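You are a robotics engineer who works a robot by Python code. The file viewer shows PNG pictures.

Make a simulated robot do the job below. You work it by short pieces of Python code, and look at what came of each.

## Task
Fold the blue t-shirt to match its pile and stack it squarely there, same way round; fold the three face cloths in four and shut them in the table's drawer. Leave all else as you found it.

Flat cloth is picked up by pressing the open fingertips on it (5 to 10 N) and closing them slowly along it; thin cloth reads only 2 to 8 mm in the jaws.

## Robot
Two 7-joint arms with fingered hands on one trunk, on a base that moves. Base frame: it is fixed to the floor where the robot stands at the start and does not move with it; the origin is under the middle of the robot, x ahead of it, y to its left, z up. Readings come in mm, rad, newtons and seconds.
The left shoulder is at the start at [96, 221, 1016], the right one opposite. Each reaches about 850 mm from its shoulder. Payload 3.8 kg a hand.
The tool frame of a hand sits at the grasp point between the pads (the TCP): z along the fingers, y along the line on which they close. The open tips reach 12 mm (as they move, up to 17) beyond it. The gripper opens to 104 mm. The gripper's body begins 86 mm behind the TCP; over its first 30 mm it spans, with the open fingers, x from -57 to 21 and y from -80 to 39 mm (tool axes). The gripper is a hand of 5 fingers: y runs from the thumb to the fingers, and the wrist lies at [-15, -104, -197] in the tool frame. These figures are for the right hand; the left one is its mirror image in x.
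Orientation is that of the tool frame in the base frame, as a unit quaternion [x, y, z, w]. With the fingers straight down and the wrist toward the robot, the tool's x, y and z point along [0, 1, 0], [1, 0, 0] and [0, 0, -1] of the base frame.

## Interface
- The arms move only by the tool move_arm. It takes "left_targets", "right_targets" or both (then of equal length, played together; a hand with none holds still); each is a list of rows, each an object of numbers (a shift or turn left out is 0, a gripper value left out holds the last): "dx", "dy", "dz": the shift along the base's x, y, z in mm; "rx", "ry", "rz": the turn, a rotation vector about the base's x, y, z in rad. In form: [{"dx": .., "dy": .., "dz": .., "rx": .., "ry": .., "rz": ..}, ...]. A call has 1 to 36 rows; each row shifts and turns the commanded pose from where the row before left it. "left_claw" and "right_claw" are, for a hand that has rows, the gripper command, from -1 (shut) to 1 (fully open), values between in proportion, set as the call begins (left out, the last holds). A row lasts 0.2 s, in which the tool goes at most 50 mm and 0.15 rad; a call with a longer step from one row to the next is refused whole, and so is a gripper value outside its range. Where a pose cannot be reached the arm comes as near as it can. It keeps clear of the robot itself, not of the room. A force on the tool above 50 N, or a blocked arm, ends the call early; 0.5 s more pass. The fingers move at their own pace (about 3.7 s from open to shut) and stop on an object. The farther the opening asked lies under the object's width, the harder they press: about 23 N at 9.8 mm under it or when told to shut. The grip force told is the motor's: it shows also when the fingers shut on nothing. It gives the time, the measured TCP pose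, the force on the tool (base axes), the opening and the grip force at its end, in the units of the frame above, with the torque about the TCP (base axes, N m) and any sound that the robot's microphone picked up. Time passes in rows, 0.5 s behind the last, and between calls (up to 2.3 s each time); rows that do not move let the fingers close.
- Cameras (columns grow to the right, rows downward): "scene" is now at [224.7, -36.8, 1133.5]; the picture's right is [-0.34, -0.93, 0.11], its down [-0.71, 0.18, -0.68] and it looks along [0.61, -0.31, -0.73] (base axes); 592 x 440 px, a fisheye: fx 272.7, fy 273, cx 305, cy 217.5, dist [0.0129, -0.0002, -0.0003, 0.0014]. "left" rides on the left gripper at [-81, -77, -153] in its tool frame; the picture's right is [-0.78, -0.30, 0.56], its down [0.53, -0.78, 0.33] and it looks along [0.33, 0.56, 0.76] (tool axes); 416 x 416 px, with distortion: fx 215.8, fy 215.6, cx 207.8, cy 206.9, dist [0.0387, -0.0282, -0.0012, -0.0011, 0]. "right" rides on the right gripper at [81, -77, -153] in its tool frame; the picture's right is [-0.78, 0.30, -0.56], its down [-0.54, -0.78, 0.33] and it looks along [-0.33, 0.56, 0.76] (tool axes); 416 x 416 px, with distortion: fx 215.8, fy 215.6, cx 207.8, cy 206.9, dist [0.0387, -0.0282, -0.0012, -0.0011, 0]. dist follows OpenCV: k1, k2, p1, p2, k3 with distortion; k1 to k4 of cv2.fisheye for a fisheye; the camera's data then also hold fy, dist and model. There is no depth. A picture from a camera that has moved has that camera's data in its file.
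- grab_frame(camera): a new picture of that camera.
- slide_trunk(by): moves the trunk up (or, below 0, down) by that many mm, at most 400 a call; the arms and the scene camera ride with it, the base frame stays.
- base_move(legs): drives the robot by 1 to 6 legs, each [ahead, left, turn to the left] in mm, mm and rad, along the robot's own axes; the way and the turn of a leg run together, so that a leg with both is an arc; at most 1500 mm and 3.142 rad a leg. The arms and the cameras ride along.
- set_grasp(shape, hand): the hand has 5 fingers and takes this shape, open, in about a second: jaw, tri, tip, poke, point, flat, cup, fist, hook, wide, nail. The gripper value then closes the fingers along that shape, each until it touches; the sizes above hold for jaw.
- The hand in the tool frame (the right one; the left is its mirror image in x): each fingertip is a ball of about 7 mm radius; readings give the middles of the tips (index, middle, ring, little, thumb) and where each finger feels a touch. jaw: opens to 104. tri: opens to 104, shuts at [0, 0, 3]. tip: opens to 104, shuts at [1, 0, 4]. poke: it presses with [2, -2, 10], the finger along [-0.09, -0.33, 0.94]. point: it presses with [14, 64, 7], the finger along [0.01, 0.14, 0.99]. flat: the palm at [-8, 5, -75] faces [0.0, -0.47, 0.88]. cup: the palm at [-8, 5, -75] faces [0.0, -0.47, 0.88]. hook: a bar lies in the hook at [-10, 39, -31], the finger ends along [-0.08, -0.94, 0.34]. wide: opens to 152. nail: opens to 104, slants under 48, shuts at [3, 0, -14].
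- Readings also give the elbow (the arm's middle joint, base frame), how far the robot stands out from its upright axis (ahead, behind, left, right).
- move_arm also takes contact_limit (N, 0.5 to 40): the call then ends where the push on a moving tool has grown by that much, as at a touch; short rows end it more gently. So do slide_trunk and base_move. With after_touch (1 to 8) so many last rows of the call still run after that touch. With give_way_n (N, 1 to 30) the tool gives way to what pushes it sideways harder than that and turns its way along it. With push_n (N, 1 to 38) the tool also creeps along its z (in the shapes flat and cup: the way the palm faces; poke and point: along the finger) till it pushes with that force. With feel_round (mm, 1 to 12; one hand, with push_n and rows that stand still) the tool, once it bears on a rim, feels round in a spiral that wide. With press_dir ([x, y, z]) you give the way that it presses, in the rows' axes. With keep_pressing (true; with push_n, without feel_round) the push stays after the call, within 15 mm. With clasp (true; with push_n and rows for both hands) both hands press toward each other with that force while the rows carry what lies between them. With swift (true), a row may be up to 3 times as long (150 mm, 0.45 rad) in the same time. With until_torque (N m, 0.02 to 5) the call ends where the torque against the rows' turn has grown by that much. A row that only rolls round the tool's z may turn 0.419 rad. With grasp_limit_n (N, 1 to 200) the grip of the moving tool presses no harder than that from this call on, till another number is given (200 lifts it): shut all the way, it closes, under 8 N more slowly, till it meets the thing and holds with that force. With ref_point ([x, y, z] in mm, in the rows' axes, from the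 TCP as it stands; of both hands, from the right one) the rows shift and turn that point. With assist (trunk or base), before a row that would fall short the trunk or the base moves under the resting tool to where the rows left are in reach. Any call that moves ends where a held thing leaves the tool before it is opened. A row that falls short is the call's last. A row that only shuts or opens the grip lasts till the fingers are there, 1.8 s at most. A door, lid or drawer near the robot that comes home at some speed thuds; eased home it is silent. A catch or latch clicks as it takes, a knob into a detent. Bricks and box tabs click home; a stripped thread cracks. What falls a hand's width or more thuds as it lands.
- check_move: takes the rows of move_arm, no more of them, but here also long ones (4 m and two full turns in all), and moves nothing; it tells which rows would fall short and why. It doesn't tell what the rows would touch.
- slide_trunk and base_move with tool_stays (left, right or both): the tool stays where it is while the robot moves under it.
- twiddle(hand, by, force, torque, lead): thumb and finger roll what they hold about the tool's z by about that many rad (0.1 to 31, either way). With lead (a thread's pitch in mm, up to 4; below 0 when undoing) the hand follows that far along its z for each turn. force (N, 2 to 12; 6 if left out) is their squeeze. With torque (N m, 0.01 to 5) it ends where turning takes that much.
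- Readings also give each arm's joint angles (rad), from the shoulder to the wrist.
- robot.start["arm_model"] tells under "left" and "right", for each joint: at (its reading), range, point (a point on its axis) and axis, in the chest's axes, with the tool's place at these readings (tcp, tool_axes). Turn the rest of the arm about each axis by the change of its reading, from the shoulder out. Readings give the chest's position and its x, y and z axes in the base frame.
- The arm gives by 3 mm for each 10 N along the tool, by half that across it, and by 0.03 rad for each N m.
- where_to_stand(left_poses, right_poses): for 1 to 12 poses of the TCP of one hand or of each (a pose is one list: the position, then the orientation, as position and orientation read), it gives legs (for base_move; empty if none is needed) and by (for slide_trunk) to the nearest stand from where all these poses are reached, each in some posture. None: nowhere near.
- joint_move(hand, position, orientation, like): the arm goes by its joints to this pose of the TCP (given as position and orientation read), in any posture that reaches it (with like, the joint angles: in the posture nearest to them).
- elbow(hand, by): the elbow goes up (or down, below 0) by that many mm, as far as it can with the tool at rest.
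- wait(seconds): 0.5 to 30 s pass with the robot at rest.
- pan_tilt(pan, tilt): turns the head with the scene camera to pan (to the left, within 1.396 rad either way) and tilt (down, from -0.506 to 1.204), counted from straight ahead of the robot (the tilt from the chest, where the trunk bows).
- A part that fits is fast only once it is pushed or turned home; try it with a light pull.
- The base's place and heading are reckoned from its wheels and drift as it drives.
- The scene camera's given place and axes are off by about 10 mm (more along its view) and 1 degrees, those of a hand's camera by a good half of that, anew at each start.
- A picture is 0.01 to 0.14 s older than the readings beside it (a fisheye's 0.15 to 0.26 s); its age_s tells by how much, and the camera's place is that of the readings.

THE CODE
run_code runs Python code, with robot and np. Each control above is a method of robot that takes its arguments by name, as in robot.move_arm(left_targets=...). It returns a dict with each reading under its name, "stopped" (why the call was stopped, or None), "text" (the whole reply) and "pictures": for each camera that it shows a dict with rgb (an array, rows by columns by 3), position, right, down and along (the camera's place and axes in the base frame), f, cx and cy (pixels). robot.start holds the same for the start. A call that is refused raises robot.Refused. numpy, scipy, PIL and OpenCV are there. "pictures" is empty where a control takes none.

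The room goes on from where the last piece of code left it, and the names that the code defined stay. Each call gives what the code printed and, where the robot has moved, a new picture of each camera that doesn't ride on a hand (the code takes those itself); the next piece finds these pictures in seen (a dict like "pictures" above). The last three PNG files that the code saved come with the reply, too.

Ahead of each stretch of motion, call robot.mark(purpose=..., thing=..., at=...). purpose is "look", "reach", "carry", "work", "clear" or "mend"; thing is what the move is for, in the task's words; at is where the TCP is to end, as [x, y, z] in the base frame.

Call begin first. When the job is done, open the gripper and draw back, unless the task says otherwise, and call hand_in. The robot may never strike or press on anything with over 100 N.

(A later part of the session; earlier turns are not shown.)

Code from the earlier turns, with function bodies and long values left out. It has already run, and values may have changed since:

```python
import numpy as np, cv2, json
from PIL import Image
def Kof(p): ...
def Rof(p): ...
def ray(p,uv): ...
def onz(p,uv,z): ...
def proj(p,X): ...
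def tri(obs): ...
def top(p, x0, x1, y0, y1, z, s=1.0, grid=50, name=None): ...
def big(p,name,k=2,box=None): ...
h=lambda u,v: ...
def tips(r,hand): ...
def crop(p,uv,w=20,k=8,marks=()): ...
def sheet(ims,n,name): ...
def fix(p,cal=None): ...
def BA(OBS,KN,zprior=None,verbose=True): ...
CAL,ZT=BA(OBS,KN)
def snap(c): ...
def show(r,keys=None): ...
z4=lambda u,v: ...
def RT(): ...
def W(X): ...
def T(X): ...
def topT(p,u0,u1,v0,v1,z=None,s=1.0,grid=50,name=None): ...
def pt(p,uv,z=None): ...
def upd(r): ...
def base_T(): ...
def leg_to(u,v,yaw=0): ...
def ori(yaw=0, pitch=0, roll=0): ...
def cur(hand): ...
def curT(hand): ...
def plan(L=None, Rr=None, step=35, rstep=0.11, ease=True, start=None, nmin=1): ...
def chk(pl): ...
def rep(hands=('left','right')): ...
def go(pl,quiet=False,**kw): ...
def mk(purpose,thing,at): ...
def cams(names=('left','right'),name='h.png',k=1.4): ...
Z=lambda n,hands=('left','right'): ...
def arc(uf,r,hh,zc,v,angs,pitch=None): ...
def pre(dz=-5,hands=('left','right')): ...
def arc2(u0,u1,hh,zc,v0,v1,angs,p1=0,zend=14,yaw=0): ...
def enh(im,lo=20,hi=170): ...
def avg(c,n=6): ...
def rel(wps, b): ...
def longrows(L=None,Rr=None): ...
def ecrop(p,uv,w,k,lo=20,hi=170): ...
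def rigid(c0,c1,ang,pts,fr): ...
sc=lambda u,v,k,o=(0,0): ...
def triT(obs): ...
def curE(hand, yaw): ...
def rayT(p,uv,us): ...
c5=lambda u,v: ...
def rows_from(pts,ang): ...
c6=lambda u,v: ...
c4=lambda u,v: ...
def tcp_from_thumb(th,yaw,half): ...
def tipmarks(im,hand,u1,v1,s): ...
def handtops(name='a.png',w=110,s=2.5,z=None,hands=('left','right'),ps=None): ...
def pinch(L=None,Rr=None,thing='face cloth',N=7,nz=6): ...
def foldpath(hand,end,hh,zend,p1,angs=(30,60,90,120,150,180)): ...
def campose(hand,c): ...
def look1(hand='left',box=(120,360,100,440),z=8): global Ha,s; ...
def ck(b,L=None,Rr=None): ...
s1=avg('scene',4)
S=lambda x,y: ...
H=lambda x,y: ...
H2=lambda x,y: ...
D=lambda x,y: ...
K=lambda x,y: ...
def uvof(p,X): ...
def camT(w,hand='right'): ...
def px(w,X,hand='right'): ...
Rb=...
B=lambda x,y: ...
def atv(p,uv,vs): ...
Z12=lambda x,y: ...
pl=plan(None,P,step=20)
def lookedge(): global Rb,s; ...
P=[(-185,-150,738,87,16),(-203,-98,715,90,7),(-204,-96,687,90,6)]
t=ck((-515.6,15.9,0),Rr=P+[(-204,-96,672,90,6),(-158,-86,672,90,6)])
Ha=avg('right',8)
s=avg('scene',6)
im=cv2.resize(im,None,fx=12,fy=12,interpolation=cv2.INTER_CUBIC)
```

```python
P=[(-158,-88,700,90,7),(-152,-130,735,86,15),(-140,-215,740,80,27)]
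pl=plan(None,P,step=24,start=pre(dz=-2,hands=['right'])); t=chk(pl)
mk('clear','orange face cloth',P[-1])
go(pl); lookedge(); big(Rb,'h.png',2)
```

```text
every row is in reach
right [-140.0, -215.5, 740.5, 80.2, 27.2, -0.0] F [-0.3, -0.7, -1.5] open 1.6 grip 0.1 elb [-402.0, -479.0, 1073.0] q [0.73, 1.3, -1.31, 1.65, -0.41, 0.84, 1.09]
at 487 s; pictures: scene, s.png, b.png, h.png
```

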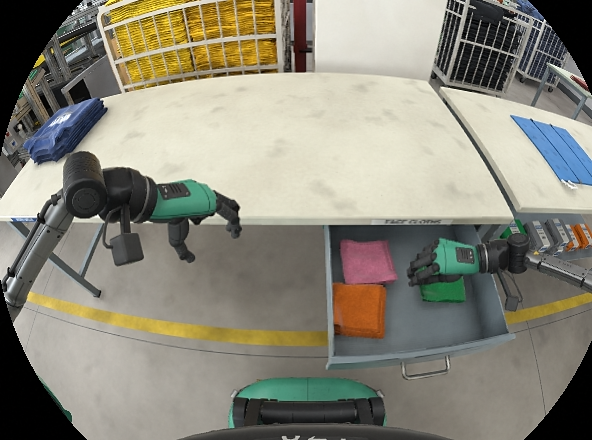

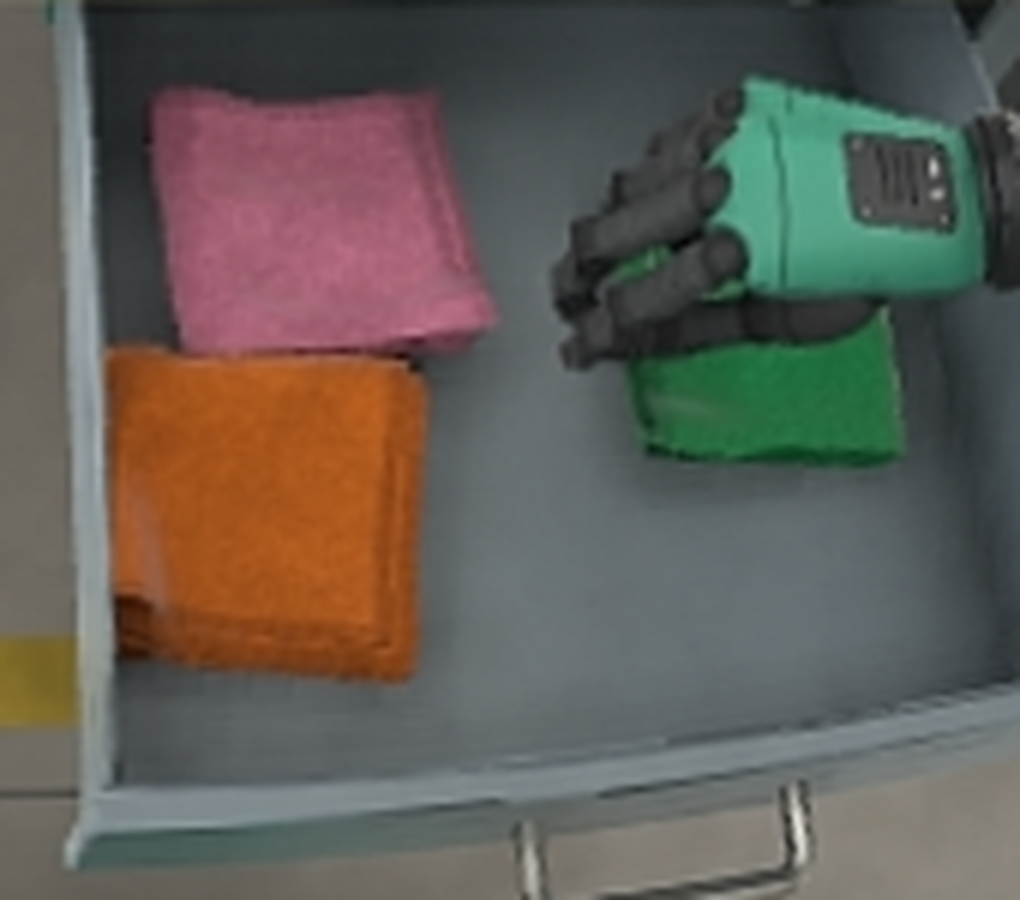

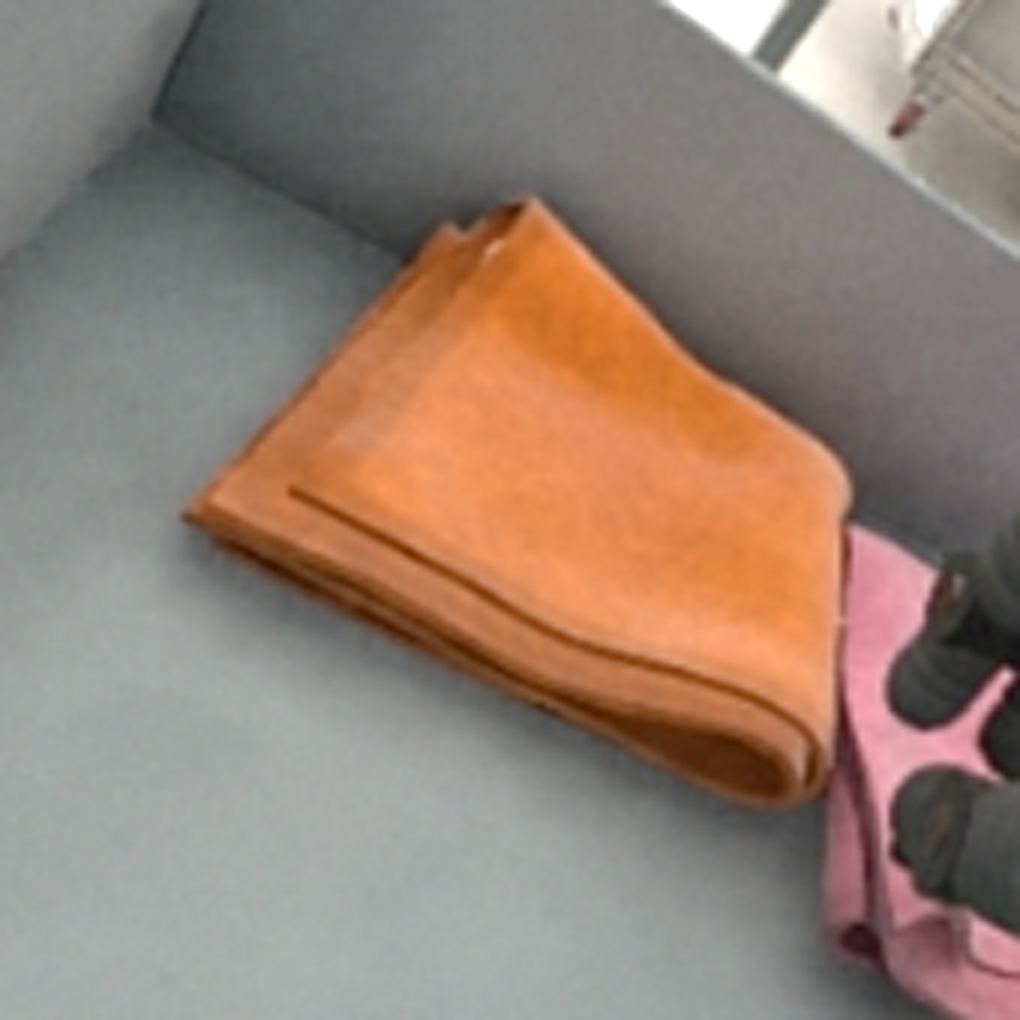

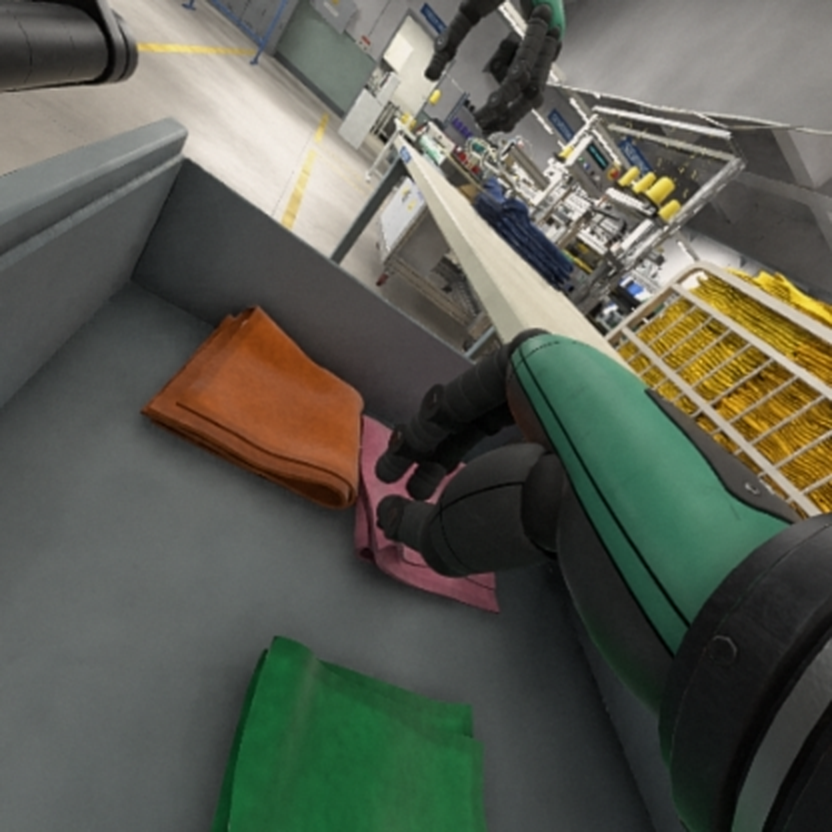

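```python
La=avg('left',10)
def zz(p,box,k,top=150):
    x0,y0,x1,y1=box; im=cv2.resize(p['rgb'][y0:y1,x0:x1].astype(float),None,fx=k,fy=k,interpolation=cv2.INTER_CUBIC)
    return np.clip(255*(np.clip(im,0,255)/top)**0.8,0,255).astype(np.uint8)
Image.fromarray(zz(La,(270,5,370,95),10)).save('a.png')
Image.fromarray(zz(Rb,(160,240,270,320),10,130)).save('b.png')
```

```text
at 487 s; pictures: a.png, b.png
```

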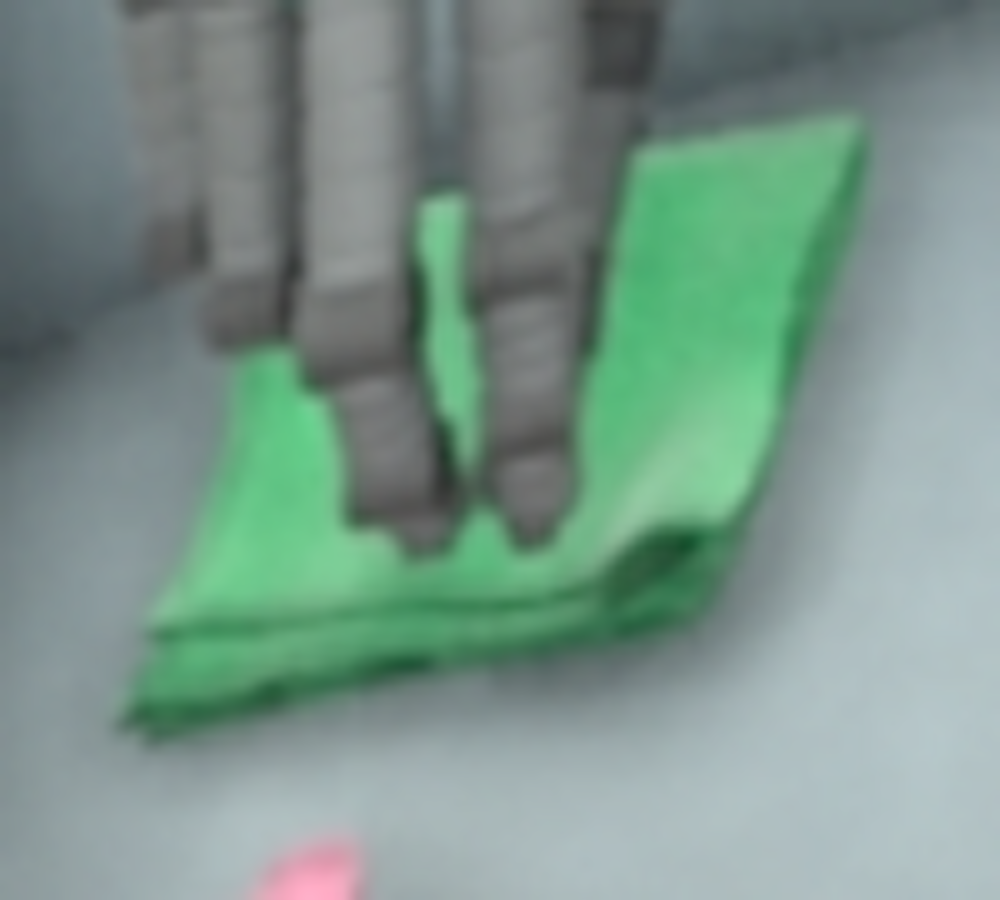

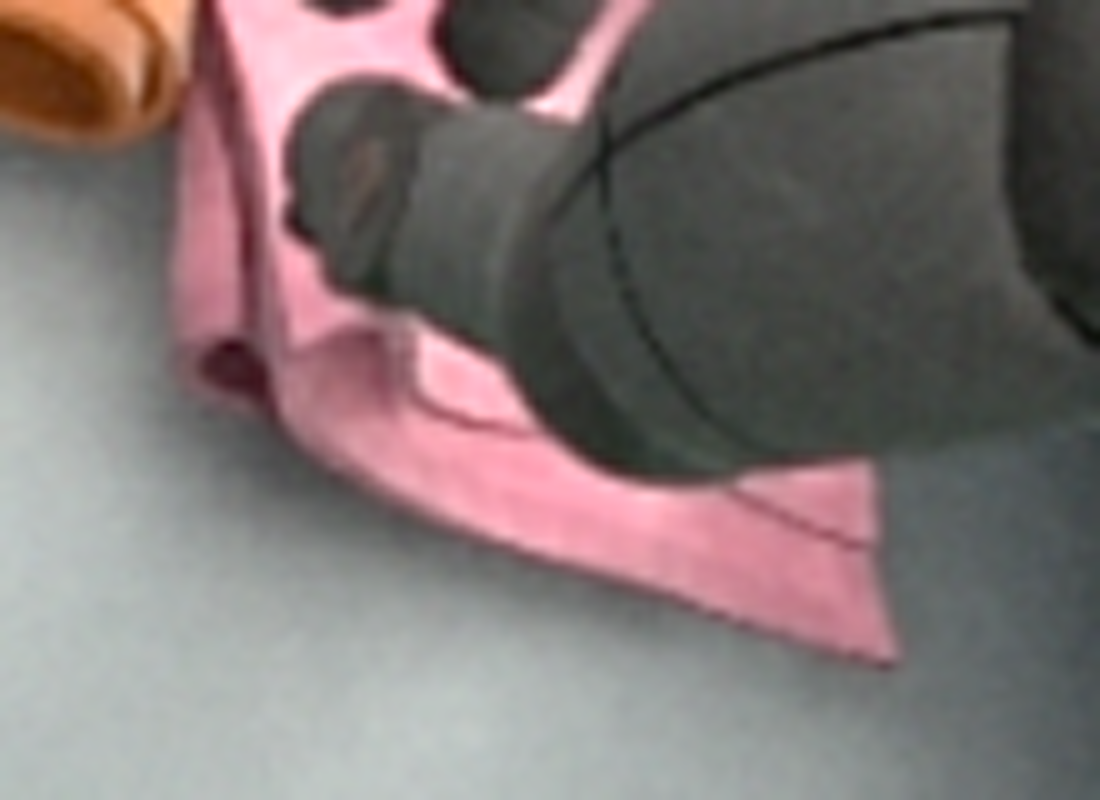

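```python
P=[(-148,-268,800,42,14),(-170,-305,828,2,20),(-275,-315,820,0,52),(-335,-315,780,0,62),(-335,-313,712,0,68),(-318,-312,697,0,68)]
pl=plan(None,P,step=35,rstep=0.13); t=chk(pl); print(len(pl['right_targets']))
t2=ck((-515.6,15.9,0),Rr=P+[(-150,-313,697,0,68),(12,-314,697,0,68)]); print(t2)
if 'every row' in t and 'every row' in t2:
    mk('reach',"table's drawer",P[-1])
    r=go(pl)
    big(avg('right',2),'h.png',2); big(snap('scene'),'s.png',2)
```

```text
every row is in reach
23
every row is in reach
right [-317.9, -312.1, 697.5, -0.3, 68.2, 0.7] F [-4.6, 0.8, 0.8] open 1.5 grip 0.0 elb [-493.0, -439.0, 981.0] q [-0.01, 1.02, -1.58, 1.46, -1.76, -1.94, 2.68]
at 492 s; pictures: scene, h.png, s.png
```

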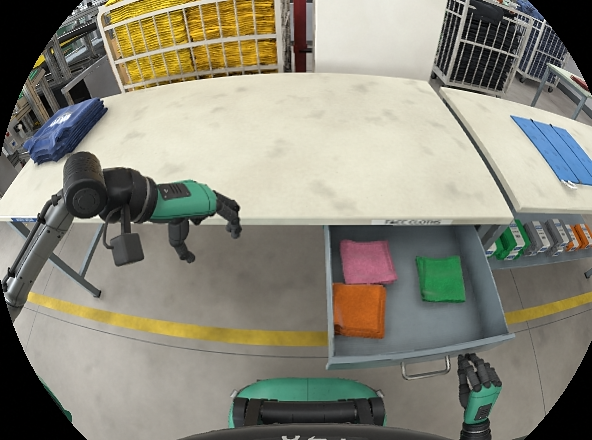

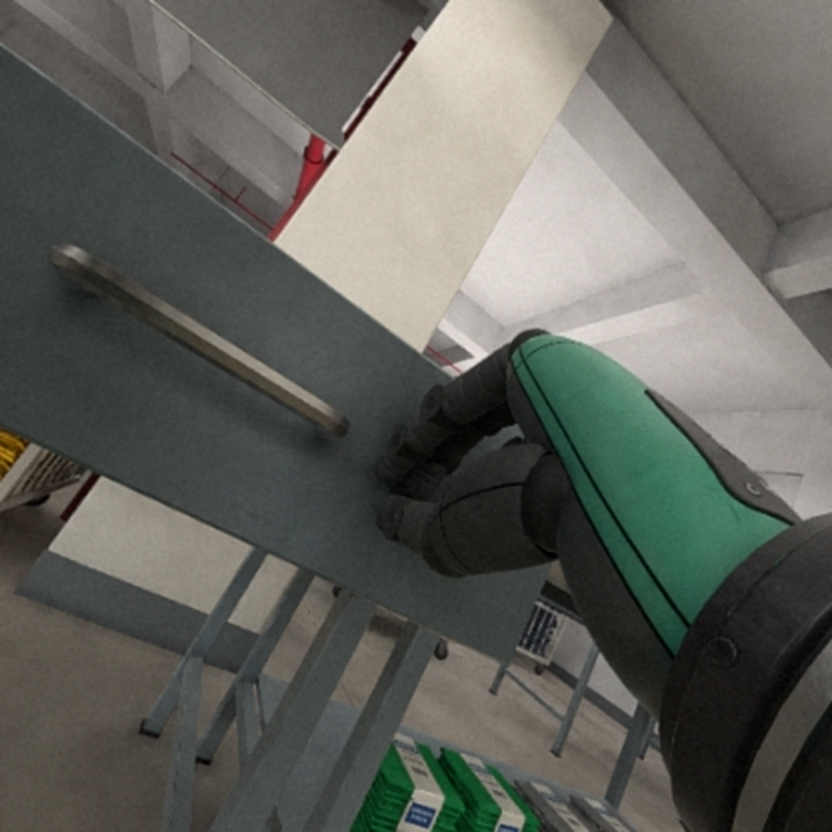

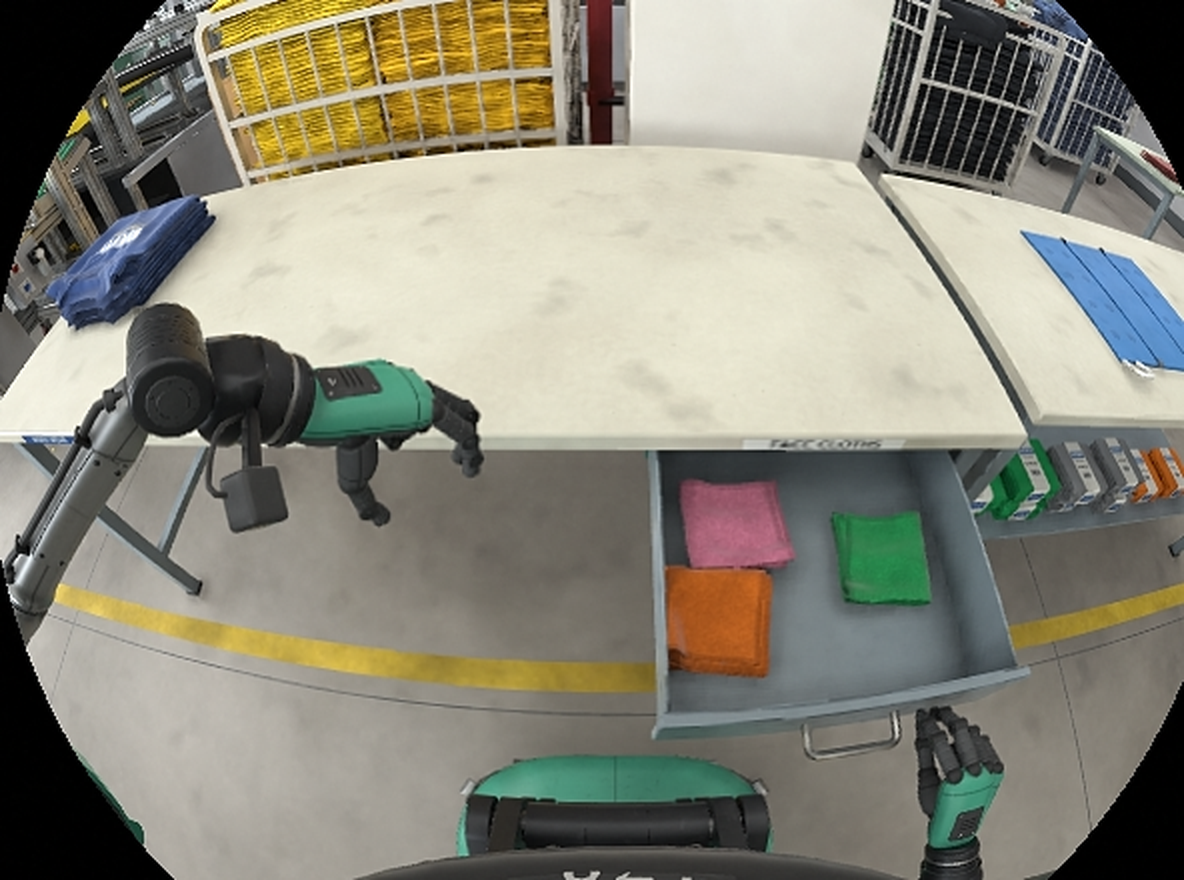

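```python
mk('work',"table's drawer",(4,-314,697))
r=go(plan(None,[(-35,-314,697,0,68)],step=12)); print(r['right_fingertips'])
if not r['stopped']:
    c=curT('right')
    r=go(plan(None,[(22,c[1],c[2],c[3],c[4],c[5])],step=4,ease=False),contact_limit=12); print(r['text'][:600])
big(avg('right',2),'h.png',2); s=avg('scene',4); big(s,'s.png',6,(310,205,500,300))
```

```text
right [-44.0, -314.0, 694.2, 0.8, 67.4, -0.9] F [-20.5, -2.7, -2.3] open 2.4 grip 0.1 elb [-414.0, -412.0, 956.0] q [0.36, 0.88, -1.31, 1.25, -1.67, -1.34, 2.78]
['right_touch: [[4.5, 9.4, 11.9], [-8.3, 11.1, 10.7], -, -, -]']
[[9.1, 9.0, 3.3], [-9.5, 9.2, 4.2], [-23.6, -6.7, -54.8], [-35.8, -8.7, -61.7], [-0.1, -9.0, 3.3]]
STOPPED stopped in row 12 (right hand): the force on the tool changed by as much as was asked; the commanded pose now lies on the row's line, as far along as the tool got
right [-11.9, -314.3, 693.0, 1.1, 67.4, -1.2] F [-18.6, -2.4, -3.5] open 0.0 grip 0.0 elb [-395.0, -402.0, 951.0] q [0.44, 0.83, -1.33, 1.17, -1.66, -1.29, 2.81]
['right_touch: [[5.9, 15.0, 14.1], -, -, -, -]', 'heard: thud']
t: 500.5
left_position: [491.7, 189.6, 900.4]
left_orientation: [0.965, 0.263, 0.001, 0.0]
left_force: [0.2, 0.0, 0.0]
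left_moment: [-0.01, 0.03, -0.03]
left_opening: 65.3
left_finger_force: 0.1
left_shape: tri
left_fingertips: [[-9.3, 40.7, 3.7], [9.4, 39.7, 3.5], [25.6, -6.9, -55.1], [37.0, -8.2, -61.8], [-0.1, -41.0, 2.6]]
left_joint angles: [0.274, 1.012, -0.255, 2.391, 1.124, -1.265, -0.009]
left_elbow: [269.0, 543.1, 1001.1]
right_position: [528.5, -307.9, 693.0]
right_orientation: [0.634, 0.539, 0.356, 0.426]
right_force: [-18.7, 0.7, -3.5]
right_moment: [0.04, 0.19, -0.12]
right_openin
at 500 s; pictures: scene, h.png, s.png
```

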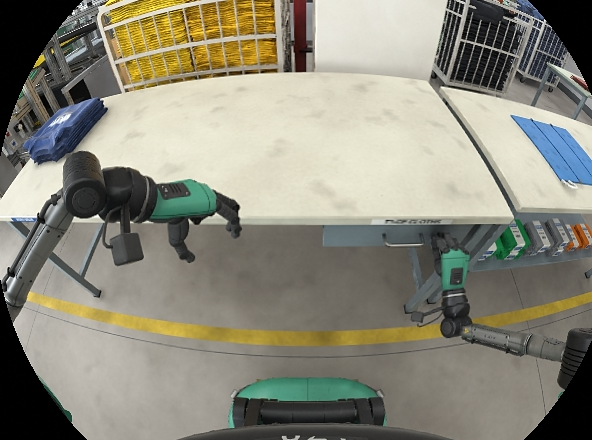

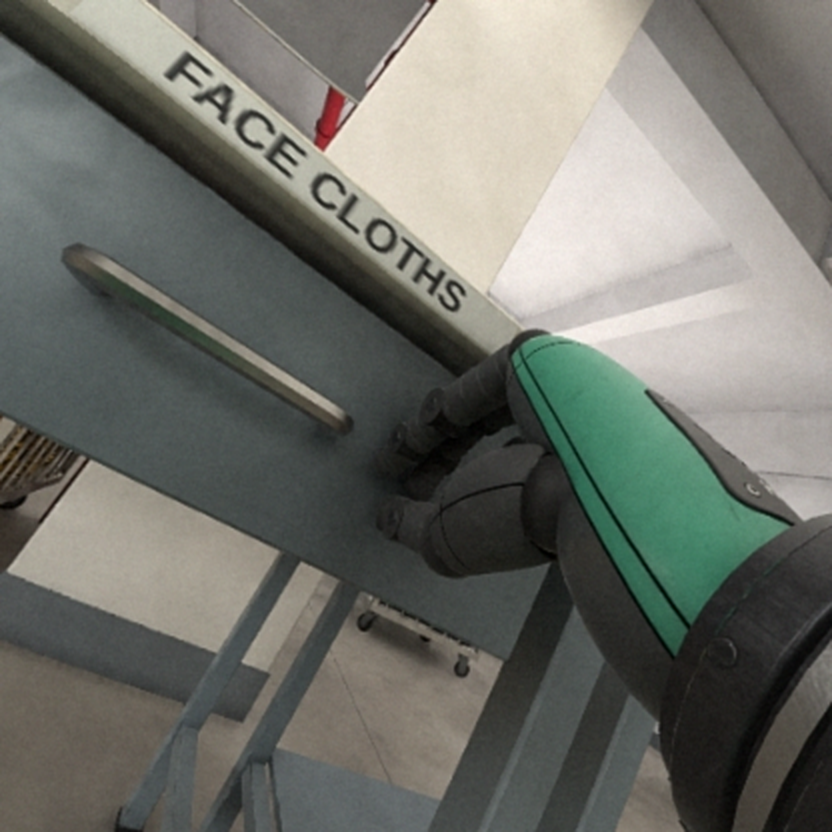

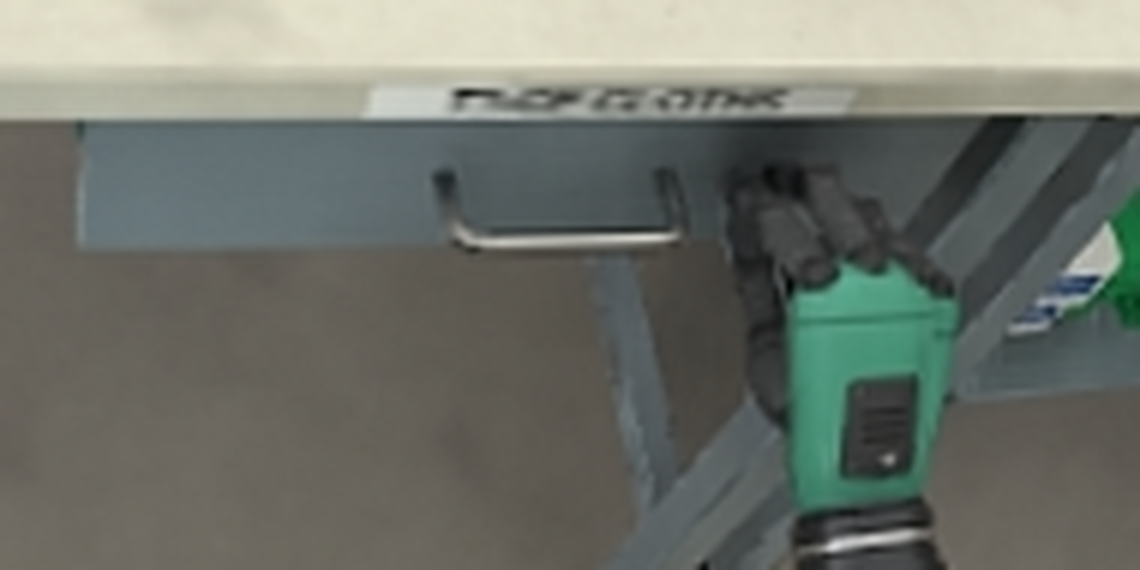

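```python
a=zz(s1,(315,215,425,255),10,200); b=zz(s,(315,215,425,255),10,200)
g=lambda p:cv2.cvtColor(p['rgb'][228:252,378:412].astype(np.uint8),cv2.COLOR_RGB2GRAY).astype(np.float32)
M=np.eye(2,3,dtype=np.float32); cc,M=cv2.findTransformECC(g(s1),g(s),M,cv2.MOTION_TRANSLATION); print('handle shift px',M[:,2],cc)
g2=lambda p:cv2.cvtColor(p['rgb'][212:230,366:440].astype(np.uint8),cv2.COLOR_RGB2GRAY).astype(np.float32)
M2=np.eye(2,3,dtype=np.float32); cc,M2=cv2.findTransformECC(g2(s1),g2(s),M2,cv2.MOTION_TRANSLATION); print('label shift px',M2[:,2],cc)
Image.fromarray(np.vstack([a,b])).save('a.png')
if np.abs(M[:,2]-M2[:,2]).max()<0.8:
    c=curT('right'); P=[(-70,-314,703,0,66),(-140,-318,745,0,58)]
    pl=plan(None,P,step=25); t=chk(pl)
    mk('clear',"table's drawer",P[-1])
    go(pl,right_claw=0.3)
    s=avg('scene',4); big(s,'s.png',2)
    M=np.eye(2,3,dtype=np.float32); cc,M=cv2.findTransformECC(g(s1),g(s),M,cv2.MOTION_TRANSLATION); print('handle shift px',M[:,2],cc)
    big(s,'b.png',8,(10,85,125,175))
```

```text
handle shift px [-0.12965883 -0.01351026] 0.9300764951743978
label shift px [ 0.5532636  -0.06779625] 0.9884419314793055
every row is in reach
right [-134.0, -315.9, 748.7, -0.6, 58.3, 0.1] F [-4.1, 0.6, 0.6] open 70.4 grip 0.1 elb [-454.0, -476.0, 1043.0] q [0.2, 1.27, -1.34, 1.83, -1.52, -1.36, 2.58]
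handle shift px [ 0.00917488 -0.00864522] 0.9694969564783791
at 503 s; pictures: scene, a.png, s.png, b.png
```

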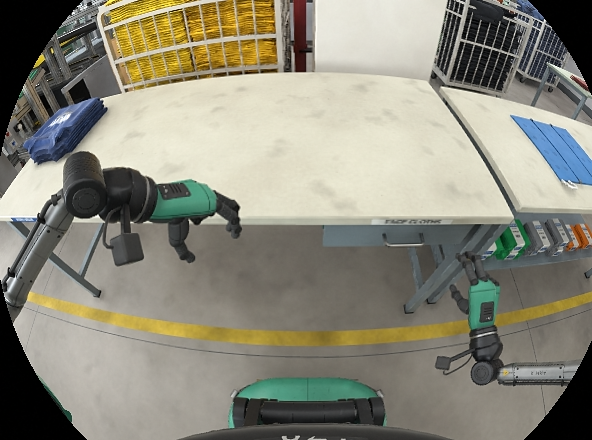

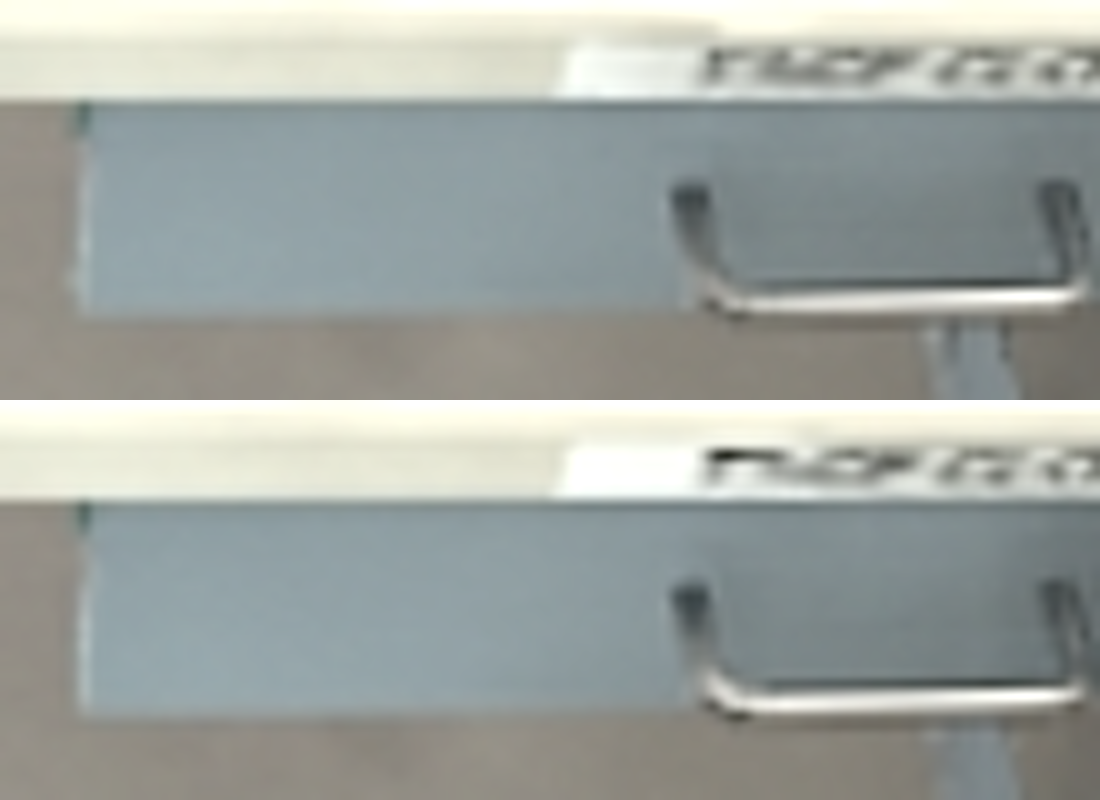

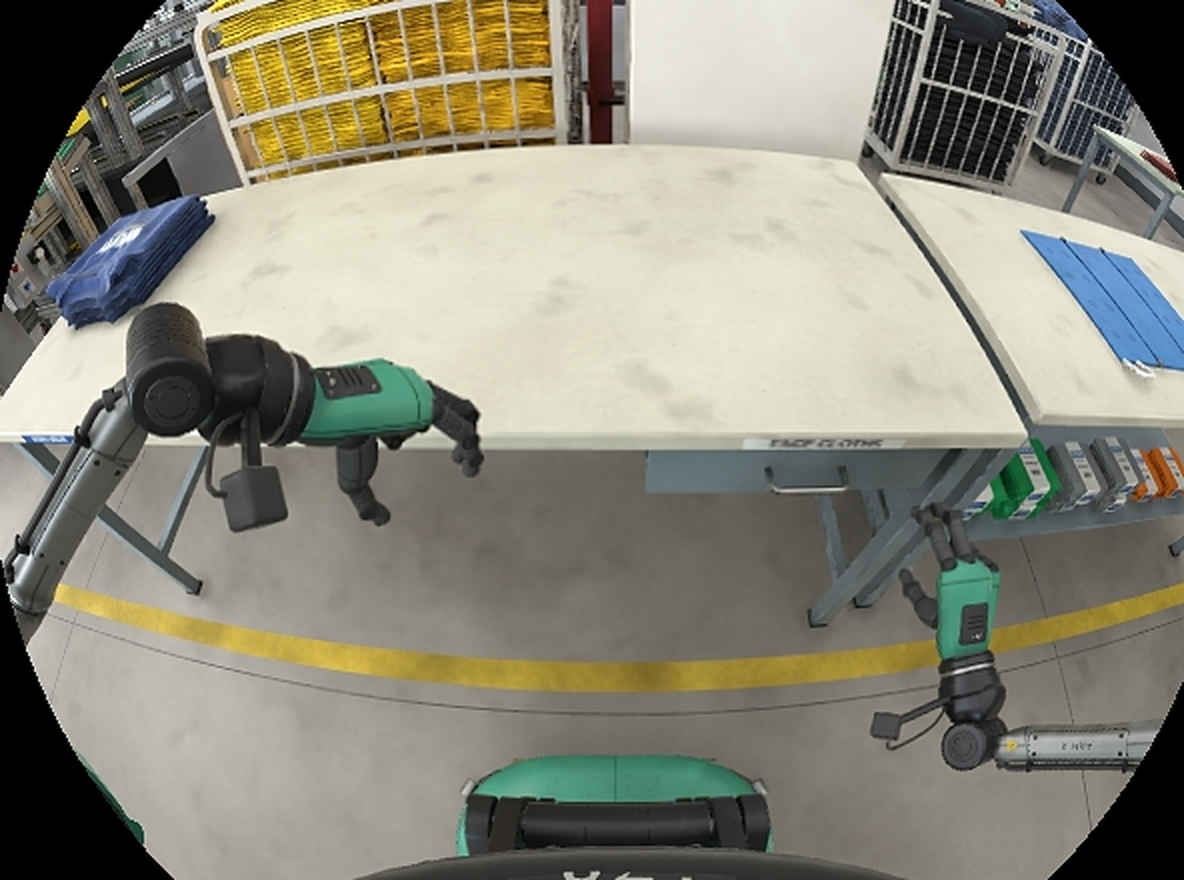

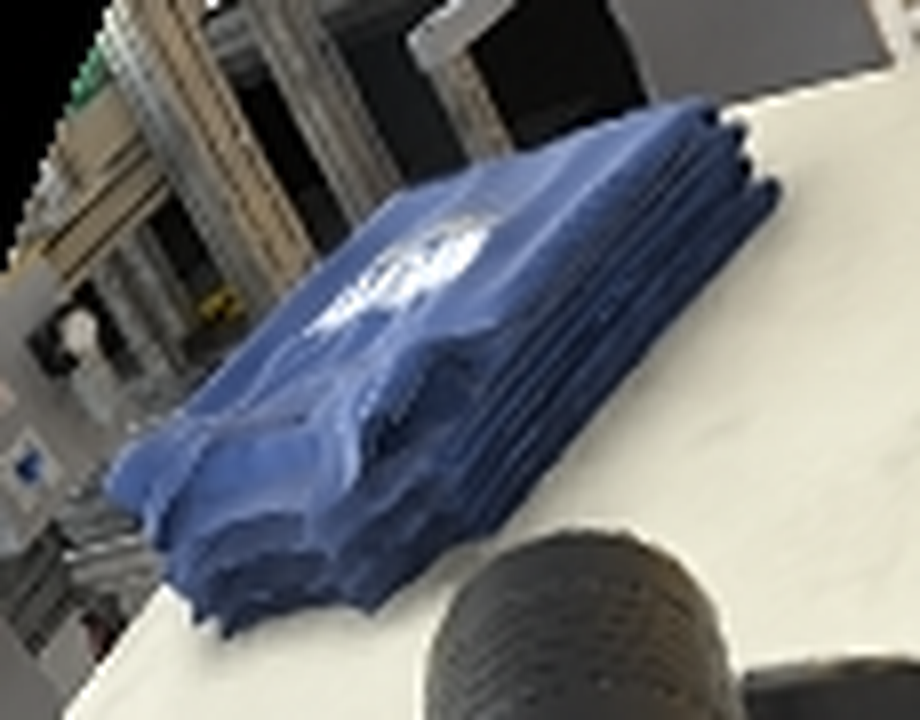

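Request:
hand_in()

```text
Handed in.
```

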